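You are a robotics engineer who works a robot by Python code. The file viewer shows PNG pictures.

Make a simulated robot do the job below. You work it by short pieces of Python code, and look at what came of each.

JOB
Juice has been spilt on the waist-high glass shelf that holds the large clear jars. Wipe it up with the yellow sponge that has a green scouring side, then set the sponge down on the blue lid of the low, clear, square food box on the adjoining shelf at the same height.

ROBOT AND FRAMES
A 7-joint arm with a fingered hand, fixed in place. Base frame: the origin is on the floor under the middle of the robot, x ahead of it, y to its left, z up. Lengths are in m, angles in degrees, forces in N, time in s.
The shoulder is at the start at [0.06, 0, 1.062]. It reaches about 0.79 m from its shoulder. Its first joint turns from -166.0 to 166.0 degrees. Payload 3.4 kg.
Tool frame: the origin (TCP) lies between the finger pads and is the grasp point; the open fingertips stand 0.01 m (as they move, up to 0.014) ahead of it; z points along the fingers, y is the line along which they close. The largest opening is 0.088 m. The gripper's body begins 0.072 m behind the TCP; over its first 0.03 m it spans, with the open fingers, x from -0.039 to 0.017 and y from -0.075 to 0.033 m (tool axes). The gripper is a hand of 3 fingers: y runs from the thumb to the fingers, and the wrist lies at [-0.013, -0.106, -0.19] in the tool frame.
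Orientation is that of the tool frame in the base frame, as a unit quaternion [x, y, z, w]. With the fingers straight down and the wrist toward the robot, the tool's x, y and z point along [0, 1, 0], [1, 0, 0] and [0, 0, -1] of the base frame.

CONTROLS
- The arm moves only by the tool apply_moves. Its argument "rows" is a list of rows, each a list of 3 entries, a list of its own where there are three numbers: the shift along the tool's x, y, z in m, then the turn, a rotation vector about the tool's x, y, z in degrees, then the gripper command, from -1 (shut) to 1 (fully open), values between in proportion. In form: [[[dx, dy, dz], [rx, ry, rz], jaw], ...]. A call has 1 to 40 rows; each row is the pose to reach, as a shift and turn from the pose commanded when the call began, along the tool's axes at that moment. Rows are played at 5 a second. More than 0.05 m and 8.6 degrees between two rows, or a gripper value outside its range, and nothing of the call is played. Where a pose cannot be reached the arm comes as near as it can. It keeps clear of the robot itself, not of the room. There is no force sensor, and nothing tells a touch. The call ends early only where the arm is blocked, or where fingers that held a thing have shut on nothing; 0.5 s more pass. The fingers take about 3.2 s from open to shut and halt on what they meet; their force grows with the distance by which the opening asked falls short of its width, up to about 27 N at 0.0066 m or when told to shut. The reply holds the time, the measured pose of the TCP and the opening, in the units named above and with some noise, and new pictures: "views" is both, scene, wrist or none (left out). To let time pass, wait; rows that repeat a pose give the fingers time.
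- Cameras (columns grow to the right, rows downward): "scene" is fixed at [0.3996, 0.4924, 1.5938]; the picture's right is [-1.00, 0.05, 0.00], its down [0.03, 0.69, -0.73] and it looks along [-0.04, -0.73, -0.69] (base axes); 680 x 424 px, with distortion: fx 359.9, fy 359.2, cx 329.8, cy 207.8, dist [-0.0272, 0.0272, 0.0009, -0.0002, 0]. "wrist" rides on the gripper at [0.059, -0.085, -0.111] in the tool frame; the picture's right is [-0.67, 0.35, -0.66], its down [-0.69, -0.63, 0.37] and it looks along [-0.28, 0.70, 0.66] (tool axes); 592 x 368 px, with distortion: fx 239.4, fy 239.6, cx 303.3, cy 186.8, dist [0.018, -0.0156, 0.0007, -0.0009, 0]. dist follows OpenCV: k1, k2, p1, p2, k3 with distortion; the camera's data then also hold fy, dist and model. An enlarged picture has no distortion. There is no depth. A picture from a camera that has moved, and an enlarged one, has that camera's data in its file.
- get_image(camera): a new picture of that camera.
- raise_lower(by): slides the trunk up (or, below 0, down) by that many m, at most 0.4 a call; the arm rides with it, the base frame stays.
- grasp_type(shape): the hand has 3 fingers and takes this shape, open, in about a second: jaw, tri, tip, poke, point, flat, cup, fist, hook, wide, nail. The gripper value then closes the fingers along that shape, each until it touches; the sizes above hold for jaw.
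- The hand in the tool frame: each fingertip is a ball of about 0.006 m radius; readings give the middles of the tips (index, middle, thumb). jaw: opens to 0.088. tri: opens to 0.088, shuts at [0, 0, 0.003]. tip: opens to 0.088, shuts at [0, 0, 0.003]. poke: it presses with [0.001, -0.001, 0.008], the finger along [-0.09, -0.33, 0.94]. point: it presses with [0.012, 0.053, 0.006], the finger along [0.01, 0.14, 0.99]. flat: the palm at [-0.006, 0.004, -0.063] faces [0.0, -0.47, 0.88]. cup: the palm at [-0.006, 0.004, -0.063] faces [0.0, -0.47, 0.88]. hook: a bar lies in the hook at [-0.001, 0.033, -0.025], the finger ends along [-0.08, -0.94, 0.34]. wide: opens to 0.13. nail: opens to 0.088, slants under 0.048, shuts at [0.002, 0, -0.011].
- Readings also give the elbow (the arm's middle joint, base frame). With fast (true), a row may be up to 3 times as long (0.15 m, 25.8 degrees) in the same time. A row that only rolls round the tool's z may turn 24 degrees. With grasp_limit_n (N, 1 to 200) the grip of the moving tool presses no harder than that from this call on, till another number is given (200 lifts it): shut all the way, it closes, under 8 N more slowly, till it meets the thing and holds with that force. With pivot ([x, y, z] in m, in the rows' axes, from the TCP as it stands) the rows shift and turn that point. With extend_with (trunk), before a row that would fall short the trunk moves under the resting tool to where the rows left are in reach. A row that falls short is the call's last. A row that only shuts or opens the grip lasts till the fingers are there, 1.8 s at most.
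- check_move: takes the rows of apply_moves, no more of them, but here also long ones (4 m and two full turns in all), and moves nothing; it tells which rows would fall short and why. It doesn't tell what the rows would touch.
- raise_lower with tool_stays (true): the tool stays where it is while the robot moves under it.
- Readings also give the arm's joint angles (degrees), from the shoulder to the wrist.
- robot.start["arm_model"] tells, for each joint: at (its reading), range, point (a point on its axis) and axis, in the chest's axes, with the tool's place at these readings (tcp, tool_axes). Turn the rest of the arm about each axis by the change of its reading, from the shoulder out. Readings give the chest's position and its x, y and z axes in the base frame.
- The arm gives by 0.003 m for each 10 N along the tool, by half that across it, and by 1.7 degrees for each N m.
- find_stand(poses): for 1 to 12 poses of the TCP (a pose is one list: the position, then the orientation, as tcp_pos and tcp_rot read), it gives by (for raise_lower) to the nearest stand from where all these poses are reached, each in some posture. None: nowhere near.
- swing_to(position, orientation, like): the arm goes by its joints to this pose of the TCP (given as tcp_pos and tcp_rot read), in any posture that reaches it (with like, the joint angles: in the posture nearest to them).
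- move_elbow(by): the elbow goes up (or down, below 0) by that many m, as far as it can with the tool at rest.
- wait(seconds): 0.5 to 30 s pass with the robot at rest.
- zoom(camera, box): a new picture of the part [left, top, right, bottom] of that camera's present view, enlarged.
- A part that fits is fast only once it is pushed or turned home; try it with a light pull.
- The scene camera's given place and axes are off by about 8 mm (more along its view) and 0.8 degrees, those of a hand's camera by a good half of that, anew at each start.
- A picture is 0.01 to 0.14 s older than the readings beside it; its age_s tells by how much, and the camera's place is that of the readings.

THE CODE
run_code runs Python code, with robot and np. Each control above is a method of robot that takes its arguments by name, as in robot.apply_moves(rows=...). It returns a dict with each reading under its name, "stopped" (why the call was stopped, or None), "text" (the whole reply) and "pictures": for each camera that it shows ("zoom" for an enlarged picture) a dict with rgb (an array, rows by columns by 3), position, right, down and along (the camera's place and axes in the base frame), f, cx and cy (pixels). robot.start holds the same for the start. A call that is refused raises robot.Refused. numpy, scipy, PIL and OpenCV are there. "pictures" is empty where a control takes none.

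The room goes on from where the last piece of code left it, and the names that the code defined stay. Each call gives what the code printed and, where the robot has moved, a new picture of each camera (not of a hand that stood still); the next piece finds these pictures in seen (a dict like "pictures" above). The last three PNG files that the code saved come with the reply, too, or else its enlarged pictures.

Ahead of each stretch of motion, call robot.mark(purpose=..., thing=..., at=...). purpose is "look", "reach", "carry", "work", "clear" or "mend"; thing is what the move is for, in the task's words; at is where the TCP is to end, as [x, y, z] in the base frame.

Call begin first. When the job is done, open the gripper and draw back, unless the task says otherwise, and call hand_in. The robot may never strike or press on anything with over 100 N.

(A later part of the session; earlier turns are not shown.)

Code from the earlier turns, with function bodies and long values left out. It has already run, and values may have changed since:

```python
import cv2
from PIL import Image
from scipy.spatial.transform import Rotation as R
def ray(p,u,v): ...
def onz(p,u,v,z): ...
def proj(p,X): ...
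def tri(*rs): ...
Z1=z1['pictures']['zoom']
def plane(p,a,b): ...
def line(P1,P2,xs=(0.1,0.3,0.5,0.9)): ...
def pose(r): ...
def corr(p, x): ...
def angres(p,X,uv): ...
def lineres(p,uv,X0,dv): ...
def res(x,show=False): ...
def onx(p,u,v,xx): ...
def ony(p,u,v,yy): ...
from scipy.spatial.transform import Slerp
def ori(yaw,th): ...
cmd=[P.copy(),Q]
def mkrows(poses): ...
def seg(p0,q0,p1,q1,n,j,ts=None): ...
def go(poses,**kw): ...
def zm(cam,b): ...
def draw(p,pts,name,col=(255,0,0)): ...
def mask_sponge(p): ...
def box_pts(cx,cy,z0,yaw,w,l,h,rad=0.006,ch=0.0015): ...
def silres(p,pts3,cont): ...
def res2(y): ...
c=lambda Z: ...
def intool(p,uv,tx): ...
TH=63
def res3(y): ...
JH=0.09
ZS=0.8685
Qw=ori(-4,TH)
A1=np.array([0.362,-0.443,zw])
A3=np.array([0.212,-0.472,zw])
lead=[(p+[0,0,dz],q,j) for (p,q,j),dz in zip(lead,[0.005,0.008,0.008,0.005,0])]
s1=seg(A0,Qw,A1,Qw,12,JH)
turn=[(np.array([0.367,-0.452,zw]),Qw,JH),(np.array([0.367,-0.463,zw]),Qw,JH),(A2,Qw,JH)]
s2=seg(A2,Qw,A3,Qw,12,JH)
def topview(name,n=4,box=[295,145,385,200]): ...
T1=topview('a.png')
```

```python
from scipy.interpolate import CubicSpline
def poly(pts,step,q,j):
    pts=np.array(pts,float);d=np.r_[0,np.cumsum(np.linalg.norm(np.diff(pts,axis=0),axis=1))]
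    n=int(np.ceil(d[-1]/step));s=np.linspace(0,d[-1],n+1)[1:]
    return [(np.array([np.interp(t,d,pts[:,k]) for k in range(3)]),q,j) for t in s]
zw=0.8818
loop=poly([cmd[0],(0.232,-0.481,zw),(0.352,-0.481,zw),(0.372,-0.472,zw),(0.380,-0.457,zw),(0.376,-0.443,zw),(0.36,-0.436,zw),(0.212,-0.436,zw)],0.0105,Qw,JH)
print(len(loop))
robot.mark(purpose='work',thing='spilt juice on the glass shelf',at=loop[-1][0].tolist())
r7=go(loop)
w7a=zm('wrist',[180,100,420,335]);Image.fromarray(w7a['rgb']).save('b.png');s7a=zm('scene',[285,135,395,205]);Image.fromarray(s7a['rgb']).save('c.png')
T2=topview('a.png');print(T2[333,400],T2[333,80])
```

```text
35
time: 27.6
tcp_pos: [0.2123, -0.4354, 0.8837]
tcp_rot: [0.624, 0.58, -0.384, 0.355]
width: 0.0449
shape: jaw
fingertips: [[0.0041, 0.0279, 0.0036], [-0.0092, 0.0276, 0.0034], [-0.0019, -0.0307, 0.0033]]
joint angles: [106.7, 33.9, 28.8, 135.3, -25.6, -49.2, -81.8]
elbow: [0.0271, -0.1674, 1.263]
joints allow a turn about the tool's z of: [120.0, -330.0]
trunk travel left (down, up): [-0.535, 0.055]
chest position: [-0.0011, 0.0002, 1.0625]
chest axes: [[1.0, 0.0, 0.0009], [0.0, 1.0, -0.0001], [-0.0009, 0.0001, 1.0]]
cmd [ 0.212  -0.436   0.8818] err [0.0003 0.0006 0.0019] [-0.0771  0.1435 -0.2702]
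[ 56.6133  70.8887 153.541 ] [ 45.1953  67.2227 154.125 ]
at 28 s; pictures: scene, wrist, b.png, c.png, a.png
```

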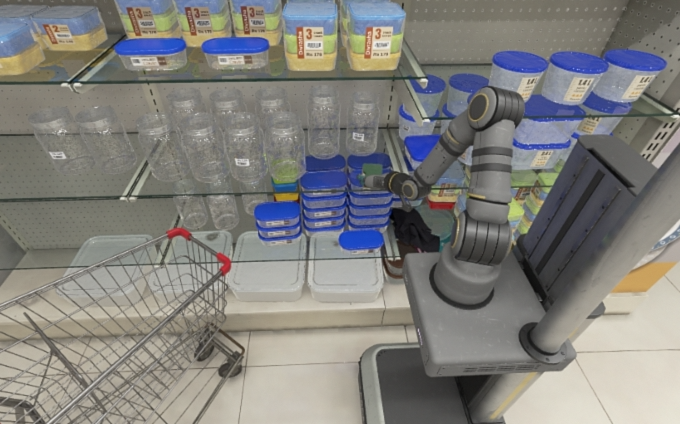

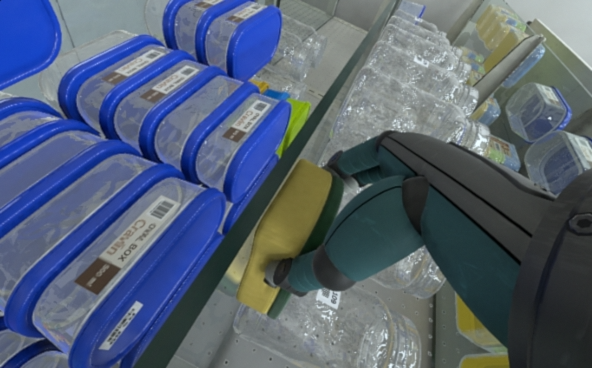

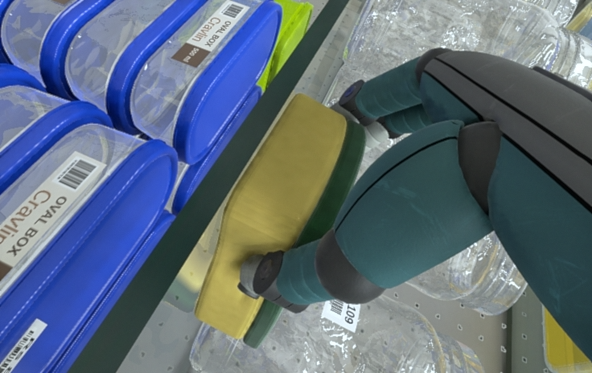

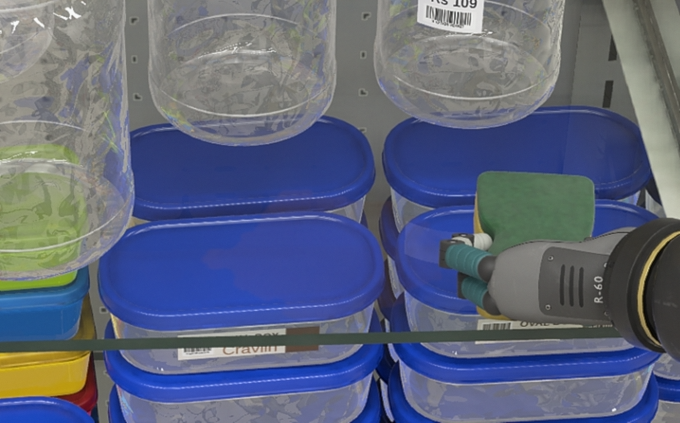

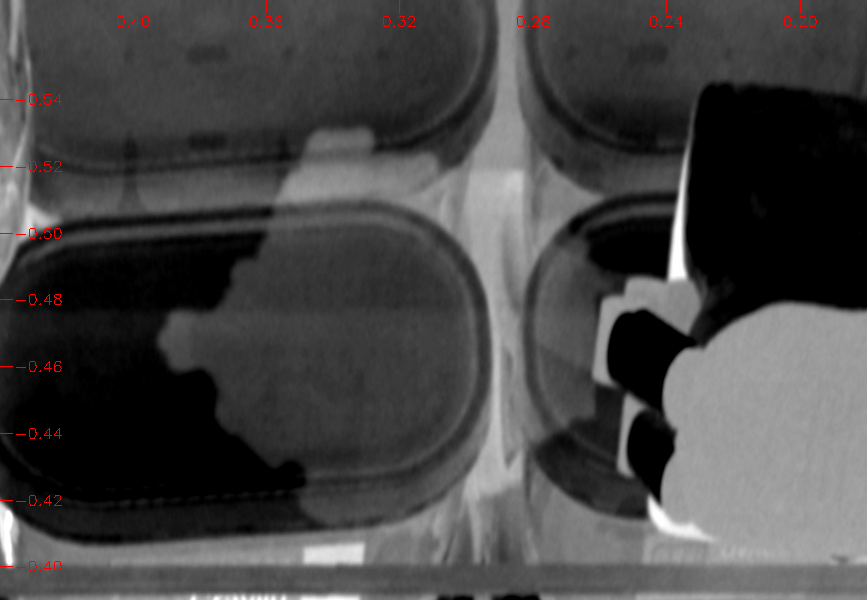

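```python
far=[(0.352,-0.481,zw),(0.374,-0.473,zw),(0.383,-0.457,zw),(0.378,-0.443,zw),(0.36,-0.436,zw)]
loopA=poly([cmd[0],(0.22,-0.465,zw),(0.24,-0.481,zw)]+far+[(0.25,-0.436,zw),(0.235,-0.446,zw),(0.232,-0.46,zw)],0.0105,Qw,JH)
loopB=poly([loopA[-1][0],(0.236,-0.474,zw),(0.25,-0.481,zw)]+far+[(0.205,-0.436,zw)],0.0105,Qw,JH)
print(len(loopA),len(loopB))
robot.mark(purpose='work',thing='spilt juice on the glass shelf',at=loopB[-1][0].tolist())
r8=go(loopA)
if not r8['stopped']: r8=go(loopB)
w8a=zm('wrist',[180,100,420,335]);Image.fromarray(w8a['rgb']).save('b.png');s8a=zm('scene',[285,135,395,205]);Image.fromarray(s8a['rgb']).save('c.png')
T3=topview('a.png');print(T3[333,400],T3[333,80])
```

```text
37 35
time: 35.5
tcp_pos: [0.232, -0.4594, 0.8823]
tcp_rot: [0.624, 0.581, -0.384, 0.355]
width: 0.0459
shape: jaw
fingertips: [[0.0053, 0.0271, 0.0041], [-0.0094, 0.0272, 0.0028], [-0.0019, -0.0307, 0.0033]]
joint angles: [101.2, 35.8, 26.8, 129.1, -23.2, -45.9, -80.7]
elbow: [0.0411, -0.1781, 1.2578]
joints allow a turn about the tool's z of: [120.0, -330.0]
trunk travel left (down, up): [-0.535, 0.055]
chest position: [-0.0009, 0.0003, 1.062]
chest axes: [[1.0, 0.0, 0.0009], [0.0, 1.0, -0.0002], [-0.0009, 0.0002, 1.0]]
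cmd [ 0.232  -0.46    0.8818] err [0.     0.0006 0.0005] [-0.0333  0.1843 -0.1986]
time: 42.8
tcp_pos: [0.2041, -0.4358, 0.8853]
tcp_rot: [0.624, 0.581, -0.384, 0.355]
width: 0.0459
shape: jaw
fingertips: [[0.0042, 0.0286, 0.0032], [-0.0094, 0.0272, 0.0028], [-0.0019, -0.0307, 0.0033]]
joint angles: [101.6, 31.5, 22.4, 135.9, -27.8, -50.5, -76.9]
elbow: [0.038, -0.1641, 1.2676]
joints allow a turn about the tool's z of: [120.0, -330.0]
trunk travel left (down, up): [-0.535, 0.055]
chest position: [-0.0009, 0.0002, 1.0619]
chest axes: [[1.0, 0.0, 0.0009], [0.0, 1.0, -0.0001], [-0.0009, 0.0001, 1.0]]
cmd [ 0.205  -0.436   0.8818] err [-0.0009  0.0002  0.0035] [-0.0333  0.1843 -0.1986]
[ 46.0117  70.4609 161.0762] [ 45.4336  67.9609 154.8086]
at 43 s; pictures: scene, wrist, b.png, c.png, a.png
```

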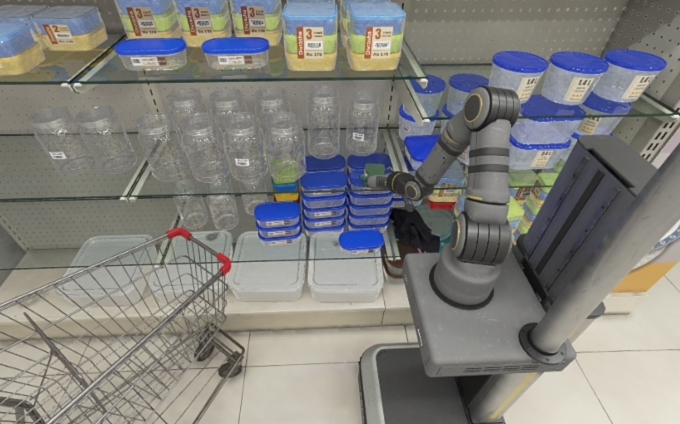

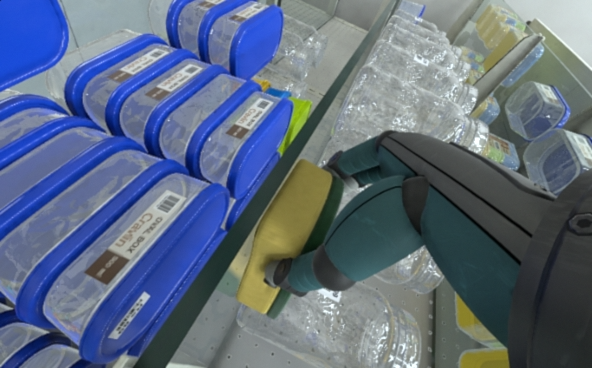

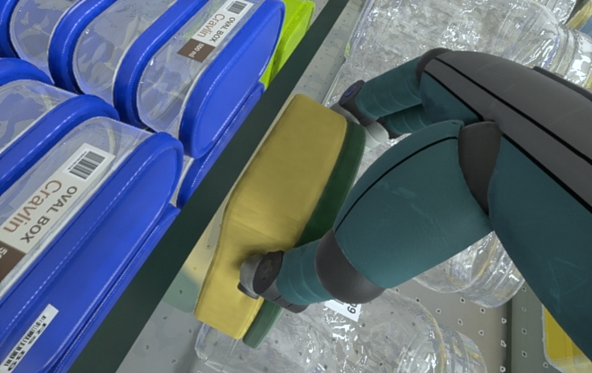

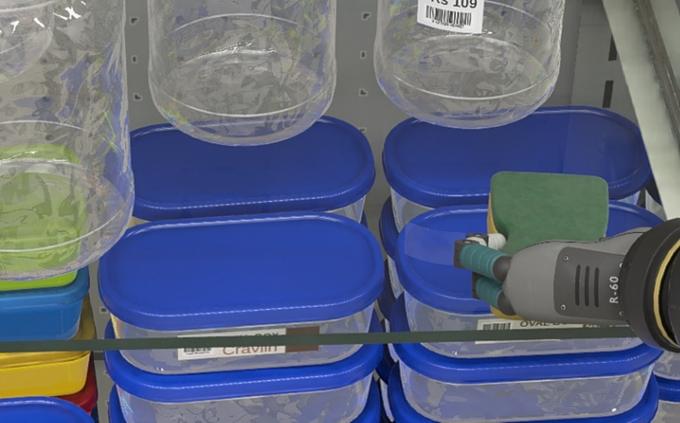

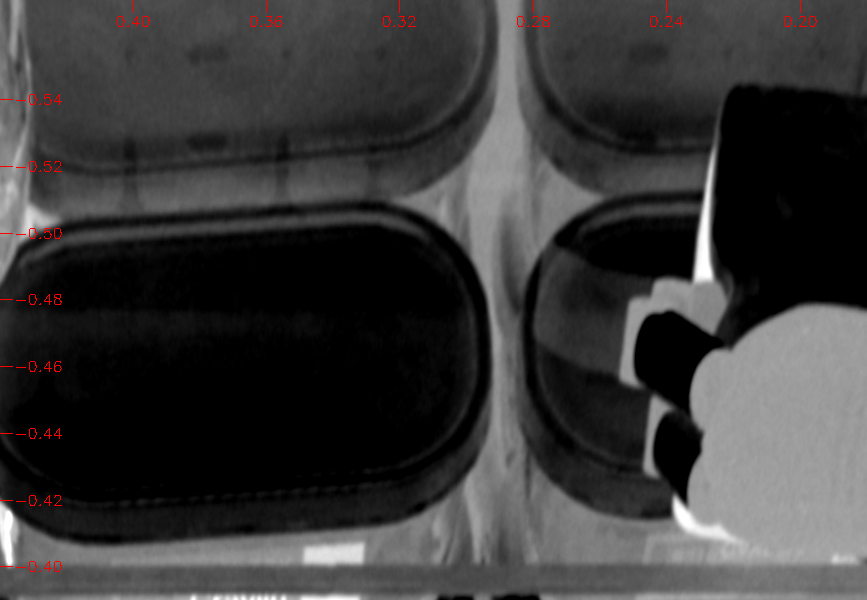

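```python
ZL=0.928
lid=np.array([onz(c(Zc),*p,ZL) for p in [(110,97),(450,75),(575,268),(195,292)]]);print(lid,lid.mean(0))
yawP=-22;Qp=ori(yawP,TH);bP=np.array([-np.sin(np.radians(yawP)),np.cos(np.radians(yawP)),0])
Pp=lid.mean(0)+0.014*bP+[0,0.004,0.017];print(Pp)
Pab=Pp+[0.012,0.010,0.019]
way=np.array([cmd[0],(0.2,-0.438,0.915),(0.18,-0.446,0.95),(0.14,-0.462,0.967),(0.08,-0.494,0.967),Pab])
pp=poly(way,0.02,Qw,JH);n=len(pp);sl=Slerp([0,1],R.concatenate([Qw,Qp]))
carry=[(p,sl(np.clip((i)/(n-3),0,1)),JH) for i,(p,_,_) in enumerate(pp)]
for p,q,j in carry:
    w=p+q.apply([-0.013,-0.106,-0.19]);h7=p+q.apply([-0.013,-0.064,-0.134])
    f=lambda X:(round(float(np.linalg.norm([max(X[0]-0.1,0),max(X[1]+0.395,0),max(1.113-X[2],0)])),3),round(float(np.linalg.norm([X[0]-0.098,max(X[1]+0.39,0),max(1.088-X[2],0)])),3))
    print(p,w,f(w),f(h7))
print(robot.check_move(rows=mkrows(carry+[(Pp,Qp,JH)]))['text'])
```

```text
[[ 0.0826 -0.6235  0.928 ]
 [-0.0674 -0.6364  0.928 ]
 [-0.0762 -0.4893  0.928 ]
 [ 0.0774 -0.4782  0.928 ]] [ 0.0041 -0.5568  0.928 ]
[ 0.0093 -0.5399  0.945 ]
[ 0.2021 -0.4372  0.9014] [ 0.1077 -0.2668  0.9992] (0.172, 0.152) (0.165, 0.143)
[ 0.1971 -0.4392  0.9201] [ 0.1081 -0.2659  1.018 ] (0.16, 0.143) (0.149, 0.127)
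[ 0.1874 -0.443   0.937 ] [ 0.1039 -0.2671  1.0349] (0.15, 0.134) (0.133, 0.112)
[ 0.176  -0.4476  0.9517] [ 0.0981 -0.2691  1.0495] (0.141, 0.127) (0.117, 0.097)
[ 0.1589 -0.4544  0.959 ] [ 0.0866 -0.2736  1.0568] (0.134, 0.121) (0.105, 0.084)
[ 0.1418 -0.4613  0.9663] [ 0.0752 -0.2783  1.0641] (0.127, 0.117) (0.095, 0.073)
[ 0.1243 -0.4704  0.967 ] [ 0.0635 -0.2853  1.0648] (0.12, 0.113) (0.089, 0.067)
[ 0.1068 -0.4797  0.967 ] [ 0.0519 -0.2929  1.0648] (0.113, 0.11) (0.085, 0.064)
[ 0.0893 -0.489   0.967 ] [ 0.0403 -0.3006  1.0648] (0.106, 0.109) (0.081, 0.066)
[ 0.0721 -0.4989  0.9666] [ 0.029  -0.3089  1.0644] (0.099, 0.109) (0.078, 0.071)
[ 0.0552 -0.5092  0.9657] [ 0.0181 -0.318   1.0636] (0.092, 0.11) (0.076, 0.078)
[ 0.0382 -0.5195  0.9649] [ 0.0012 -0.3283  1.0627] (0.084, 0.118) (0.076, 0.092)
[ 0.0213 -0.5299  0.964 ] [-0.0157 -0.3387  1.0618] (0.076, 0.127) (0.077, 0.107)
every row is in reach
fingertips at the last pose, as now bent (base frame): [[0.034, -0.551, 0.94], [0.031, -0.556, 0.953], [-0.02, -0.531, 0.947]]
at 43 s; pictures: scene, wrist
```

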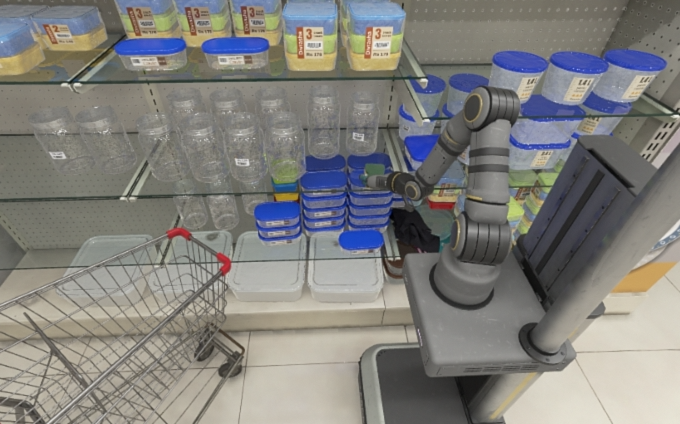

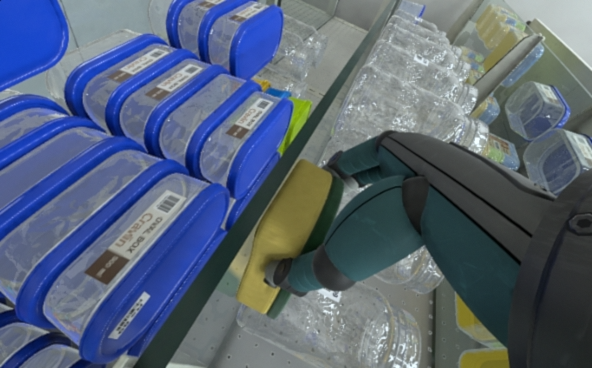

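```python
way=np.array([cmd[0],(0.2,-0.437,0.915),(0.18,-0.441,0.948),(0.14,-0.449,0.965),(0.095,-0.464,0.965),(0.055,-0.492,0.965),Pab])
pp=poly(way,0.02,Qw,JH);n=len(pp)
carry=[(p,sl(np.clip((i)/(n-3),0,1)),JH) for i,(p,_,_) in enumerate(pp)]
print(robot.check_move(rows=mkrows(carry+[(Pp,Qp,JH)]))['text'])
robot.mark(purpose='carry',thing='yellow sponge to the blue lid of the square food box',at=Pp.tolist())
r9=go(carry[:6])
w9a=zm('wrist',[100,130,400,368]);Image.fromarray(w9a['rgb']).save('b.png');s9a=zm('scene',[290,110,480,230]);Image.fromarray(s9a['rgb']).save('c.png')
T4=topview('a.png')
```

```text
every row is in reach
fingertips at the last pose, as now bent (base frame): [[0.034, -0.551, 0.94], [0.031, -0.556, 0.953], [-0.02, -0.531, 0.947]]
time: 44.8
tcp_pos: [0.1437, -0.449, 0.9639]
tcp_rot: [0.664, 0.535, -0.409, 0.325]
width: 0.0459
shape: jaw
fingertips: [[0.0052, 0.0268, 0.0029], [-0.0094, 0.0272, 0.0028], [-0.0006, -0.0304, 0.0031]]
joint angles: [107.6, 10.6, 21.4, 139.5, -33.6, -39.8, -59.3]
elbow: [0.0503, -0.078, 1.3111]
joints allow a turn about the tool's z of: [280.0, -30.0]
trunk travel left (down, up): [-0.535, 0.055]
chest position: [-0.0009, 0.0001, 1.0619]
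chest axes: [[1.0, 0.0, 0.0009], [0.0, 1.0, 0.0], [-0.0009, 0.0, 1.0]]
cmd [ 0.1433 -0.4483  0.9636] err [ 0.0004 -0.0007  0.0003] [ 0.0877  0.3345 -0.3115]
at 45 s; pictures: scene, wrist, b.png, c.png, a.png
```

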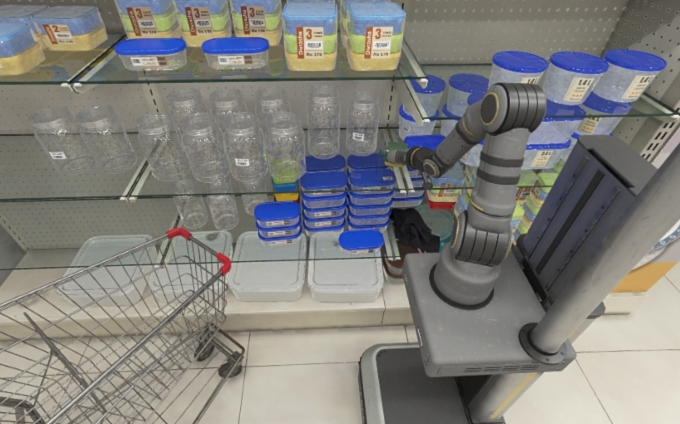

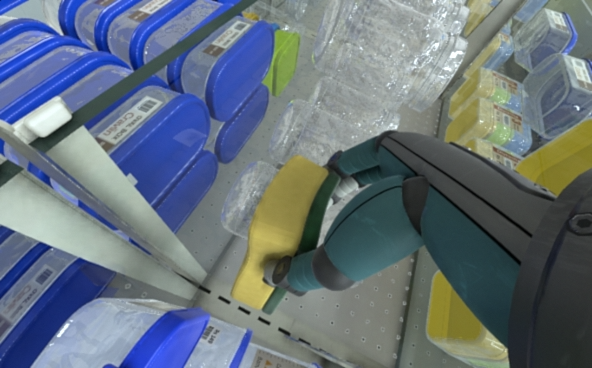

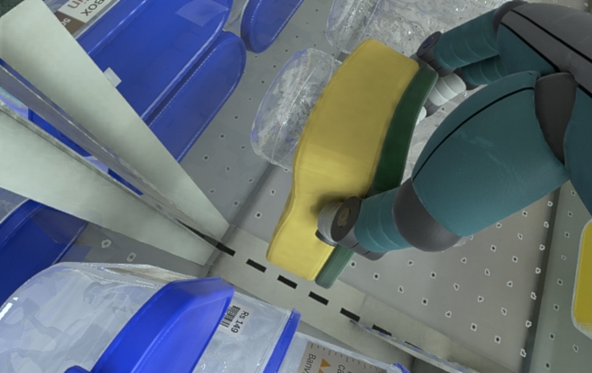

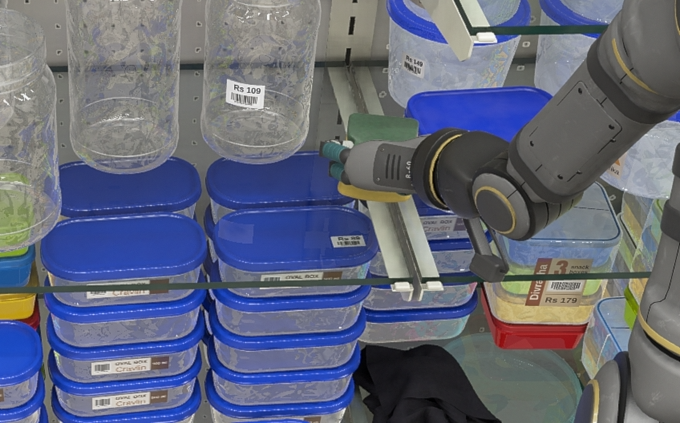

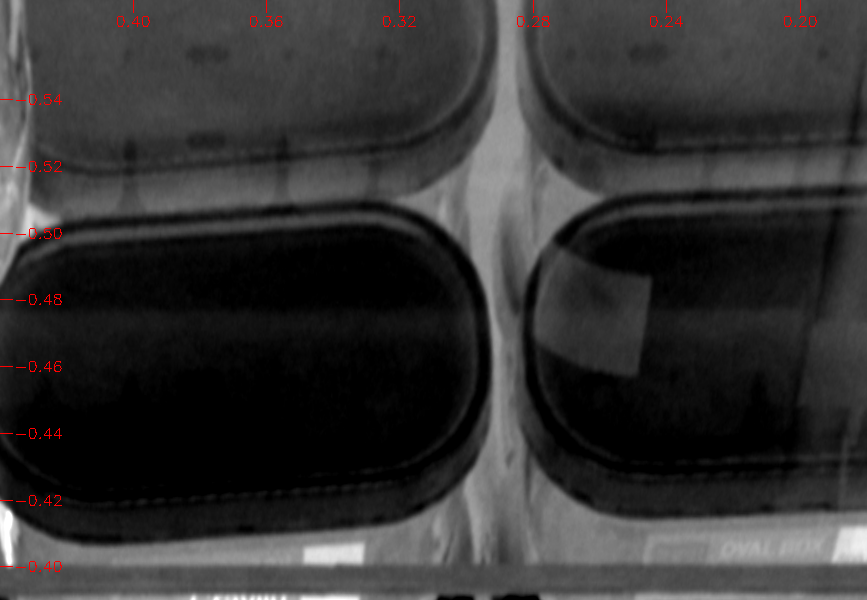

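```python
Pp[2]=0.9455
robot.mark(purpose='carry',thing='yellow sponge to the blue lid of the square food box',at=Pp.tolist())
down=[(Pp+[0.004,0.003,0.013],Qp,JH),(Pp+[0,0,0.006],Qp,JH),(Pp+[0,0,0.002],Qp,JH),(Pp,Qp,JH)]
r10=go(carry[6:]+down)
w10a=zm('wrist',[120,100,420,368]);s10a=zm('scene',[380,100,500,190])
```

```text
time: 47.5
tcp_pos: [0.0093, -0.539, 0.9479]
tcp_rot: [0.709, 0.474, -0.434, 0.291]
width: 0.0459
shape: jaw
fingertips: [[0.0052, 0.0268, 0.0029], [-0.0094, 0.0272, 0.0028], [-0.0006, -0.0304, 0.0031]]
joint angles: [118.6, 28.3, 16.1, 117.1, -48.6, -36.5, -51.3]
elbow: [-0.0049, -0.1407, 1.2745]
joints allow a turn about the tool's z of: [300.0, -30.0]
trunk travel left (down, up): [-0.535, 0.055]
chest position: [-0.0011, -0.0001, 1.0625]
chest axes: [[1.0, 0.0, 0.0012], [0.0, 1.0, 0.0002], [-0.0012, -0.0002, 1.0]]
cmd [ 0.0093 -0.5399  0.9455] err [-0.      0.0009  0.0024] [-0.0171 -0.0676 -0.4285]
at 48 s; pictures: scene, wrist, 090_zoom.png, 091_zoom.png
```

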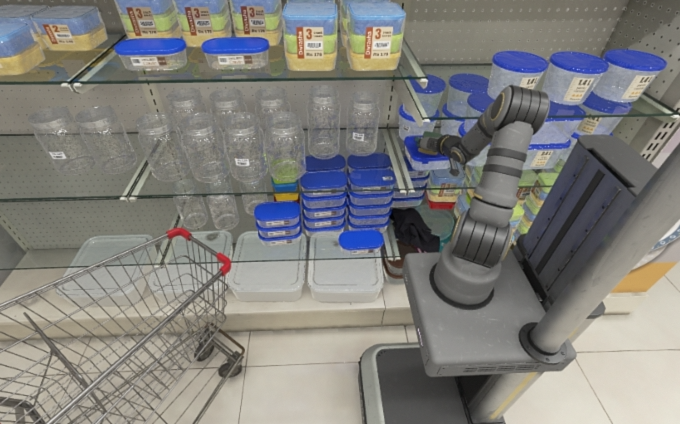

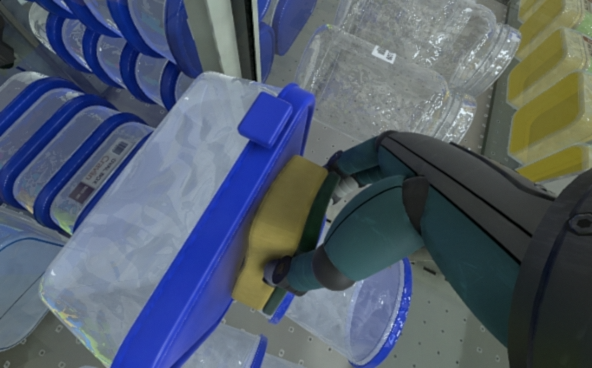

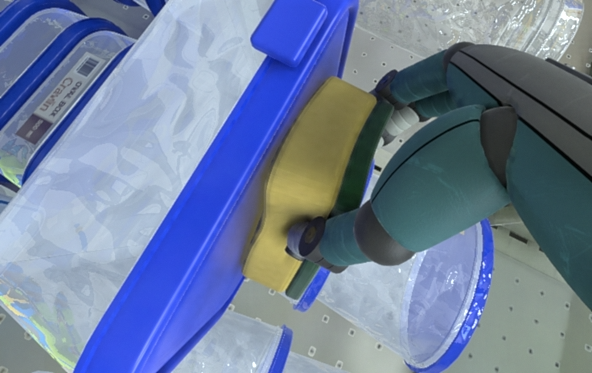

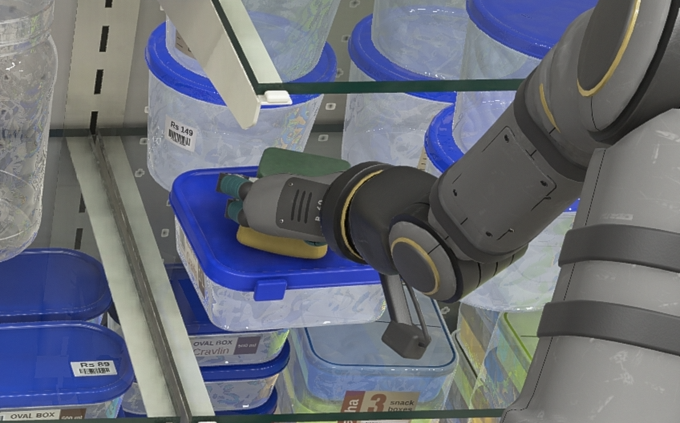

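```python
Pend=Pp+0.2*bP+[0,0,0.045]
robot.mark(purpose='clear',thing='yellow sponge on the blue lid',at=Pend.tolist())
r11=go([(Pp,Qp,0.9)])
w11a=zm('wrist',[120,100,420,368]);s11a=zm('scene',[390,115,480,180])
```

```text
time: 48.6
tcp_pos: [0.0098, -0.5394, 0.9471]
tcp_rot: [0.709, 0.474, -0.434, 0.291]
width: 0.0791
shape: jaw
fingertips: [[0.005, 0.0496, 0.0026], [-0.0087, 0.0479, 0.0035], [0.0001, -0.0481, 0.0008]]
joint angles: [118.5, 28.4, 16.0, 117.1, -48.5, -36.5, -51.3]
elbow: [-0.0035, -0.1403, 1.2759]
joints allow a turn about the tool's z of: [300.0, -30.0]
trunk travel left (down, up): [-0.535, 0.055]
chest position: [-0.0011, -0.0001, 1.0625]
chest axes: [[1.0, 0.0, 0.0011], [0.0, 1.0, 0.0002], [-0.0011, -0.0002, 1.0]]
cmd [ 0.0093 -0.5399  0.9455] err [0.0005 0.0005 0.0016] [-0.0171 -0.0676 -0.4285]
at 49 s; pictures: scene, wrist, 094_zoom.png, 095_zoom.png
```

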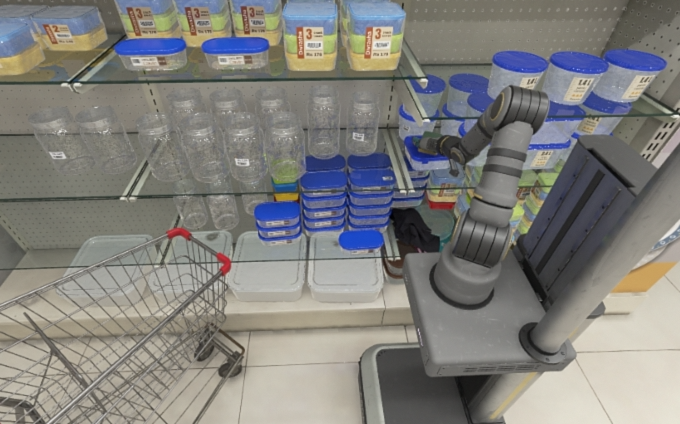

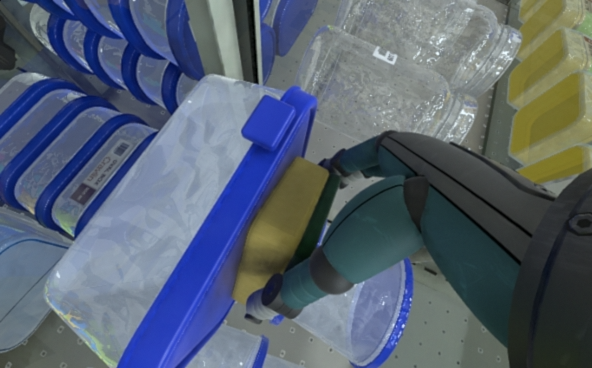

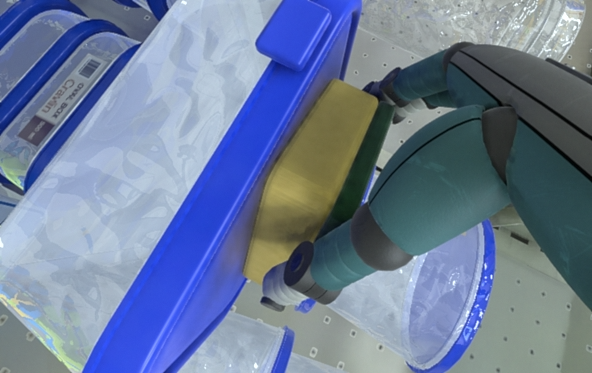

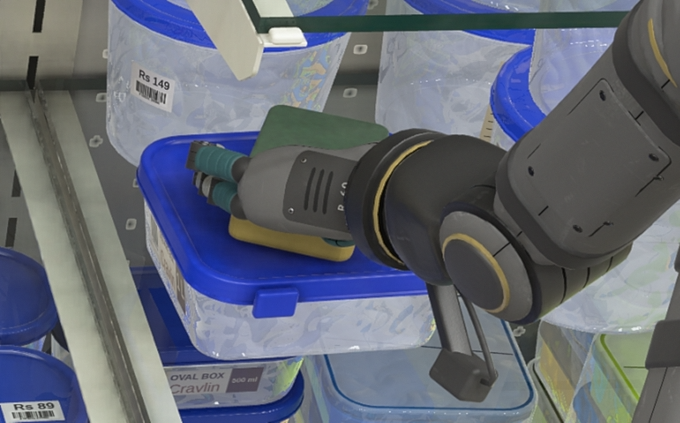

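```python
ret=[(Pp+d*bP+[dx,0,dz],Qp,j) for d,dx,dz,j in [(0.008,0,0.006,.9),(0.022,0,0.016,.9),(0.042,0,0.025,.9),(0.068,0,0.03,1),(0.096,0.004,0.033,1),(0.124,0.012,0.035,1),(0.146,0.022,0.035,1),(0.16,0.03,0.035,1)]]
ck=robot.check_move(rows=mkrows(ret));print(ck['text'])
robot.mark(purpose='clear',thing='yellow sponge on the blue lid',at=ret[-1][0].tolist())
if 'every row is in reach' in ck['text']:
    r12=go(ret)
    e1=zm('scene',[290,110,480,230]);e2=zm('scene',[395,125,465,175])
    Image.fromarray(np.vstack([Z1['rgb'],e1['rgb']])).save('a.png');Image.fromarray(np.vstack([Zc['rgb'],e2['rgb']])).save('b.png')
```

```text
would fall short: row 7, 8 (row 7: joint 4 at its end (1 is at the shoulder); short by 0.026 m and 0.0 degrees; the last pose is in reach with the trunk moved by -0.15 m; with extend_with the robot looks for a place from which the rows are in reach)
fingertips at the last pose, as now bent (base frame): [[0.145, -0.409, 0.976], [0.141, -0.416, 0.987], [0.054, -0.374, 0.981]]
at 49 s; pictures: scene, wrist
```

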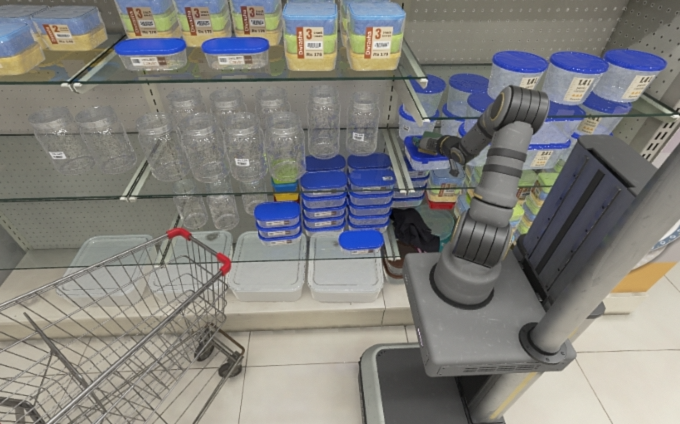

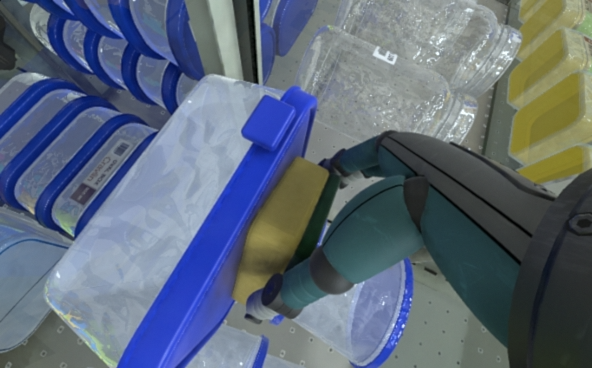

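```python
ret=ret[:4]+[(np.array(p),Qp,1) for p in [(0.055,-0.452,0.977),(0.085,-0.435,0.977),(0.12,-0.426,0.977),(0.155,-0.42,0.977),(0.18,-0.415,0.977)]]
ck=robot.check_move(rows=mkrows(ret));print(ck['text'])
robot.mark(purpose='clear',thing='yellow sponge on the blue lid',at=ret[-1][0].tolist())
if 'every row is in reach' in ck['text']:
    r12=go(ret)
    e1=zm('scene',[290,110,480,230]);e2=zm('scene',[395,125,465,175])
    Image.fromarray(np.vstack([Z1['rgb'],e1['rgb']])).save('a.png');Image.fromarray(np.vstack([Zc['rgb'],e2['rgb']])).save('b.png')
```

```text
every row is in reach
fingertips at the last pose, as now bent (base frame): [[0.225, -0.433, 0.972], [0.221, -0.44, 0.984], [0.135, -0.398, 0.977]]
time: 51.0
tcp_pos: [0.1791, -0.4159, 0.9761]
tcp_rot: [0.709, 0.475, -0.434, 0.29]
width: 0.0856
shape: jaw
fingertips: [[0.005, 0.0496, 0.0026], [-0.0087, 0.0496, 0.0039], [-0.0004, -0.0502, 0.0011]]
joint angles: [97.0, 3.2, 27.8, 145.4, 5.4, -37.0, -77.6]
elbow: [0.0686, -0.0462, 1.3228]
joints allow a turn about the tool's z of: [10.0, -30.0]
trunk travel left (down, up): [-0.535, 0.055]
chest position: [-0.0008, 0.0002, 1.0625]
chest axes: [[1.0, 0.0, 0.0008], [0.0, 1.0, -0.0001], [-0.0008, 0.0001, 1.0]]
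cmd [ 0.18  -0.415  0.977] err [-0.0009 -0.0009 -0.0009] [ 0.1135  0.0205 -0.397 ]
at 51 s; pictures: scene, wrist, a.png, b.png
```

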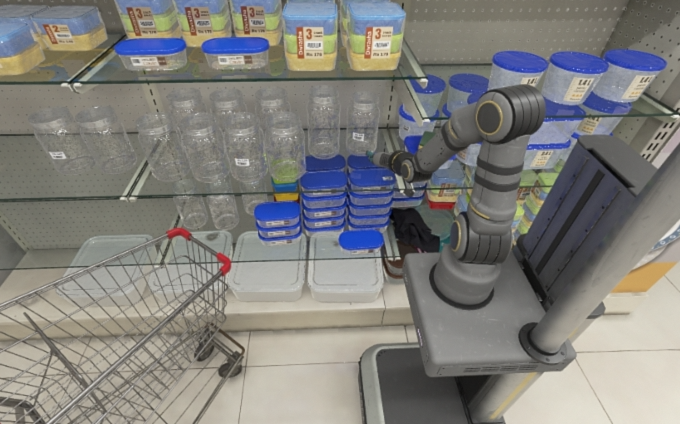

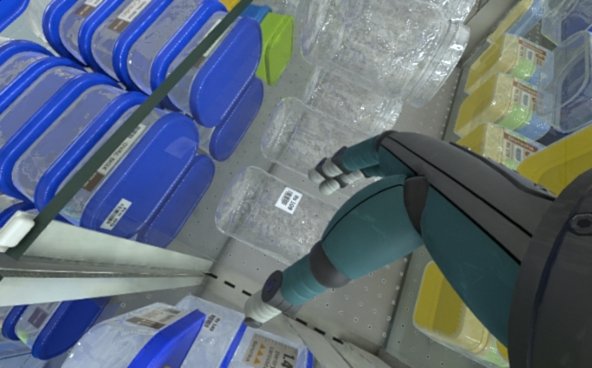

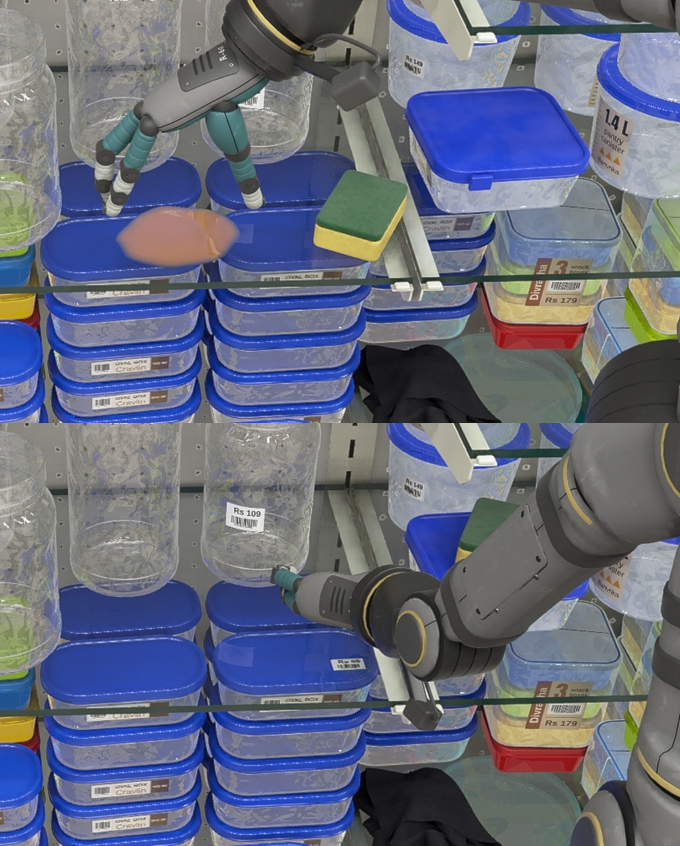

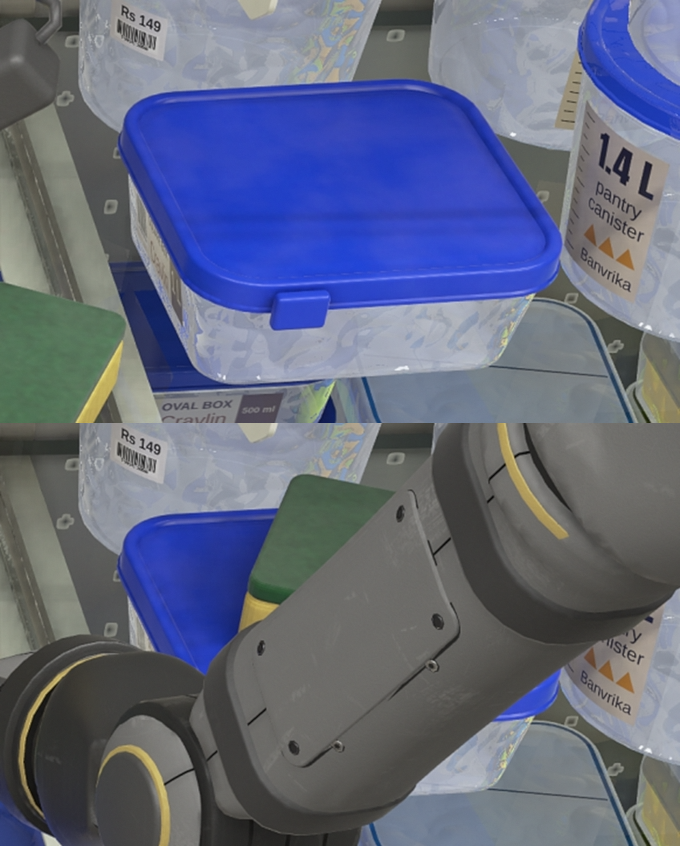

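```python
k=[onz(c(e2),*p,0.958) for p in [(291,47),(247,165)]];print('sponge corners',k,'centre',np.mean(k,0)-0.0315*np.array([bP[1],-bP[0],0]),'lid',lid.mean(0))
T5=topview('a.png')
Image.fromarray(zm('scene',[125,85,425,215])['rgb']).save('b.png')
Image.fromarray(zm('wrist',[40,0,320,230])['rgb']).save('c.png')
```

```text
sponge corners [array([ 0.0134, -0.6108,  0.958 ]), array([ 0.0523, -0.5212,  0.958 ])] centre [ 0.0036 -0.5542  0.958 ] lid [ 0.0041 -0.5568  0.928 ]
at 51 s; pictures: a.png, b.png, c.png
```

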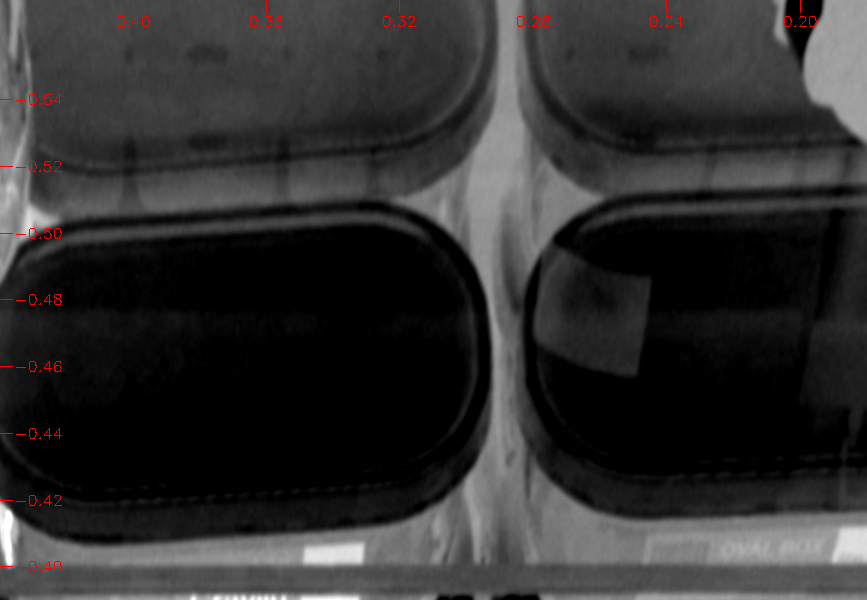

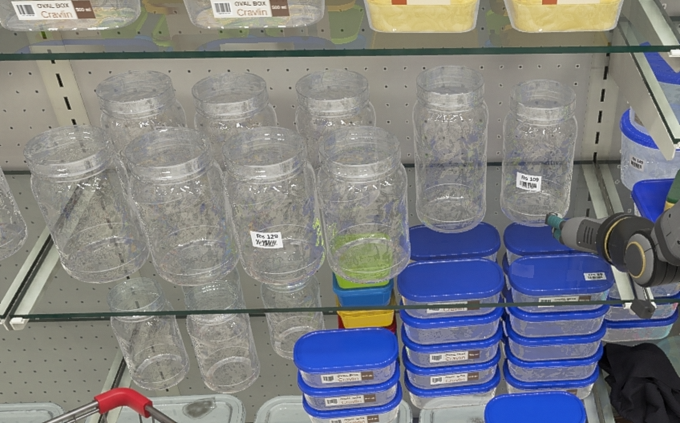

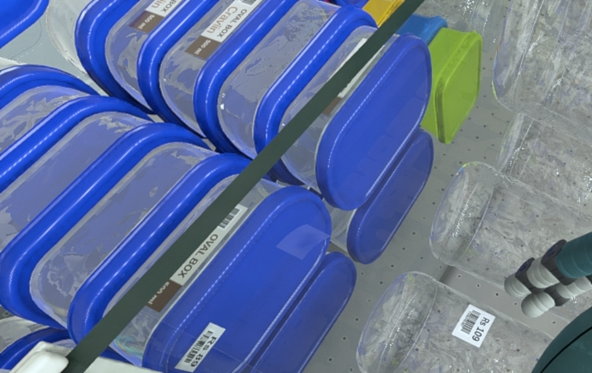

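Request:
hand_in()

```text
Handed in.
```

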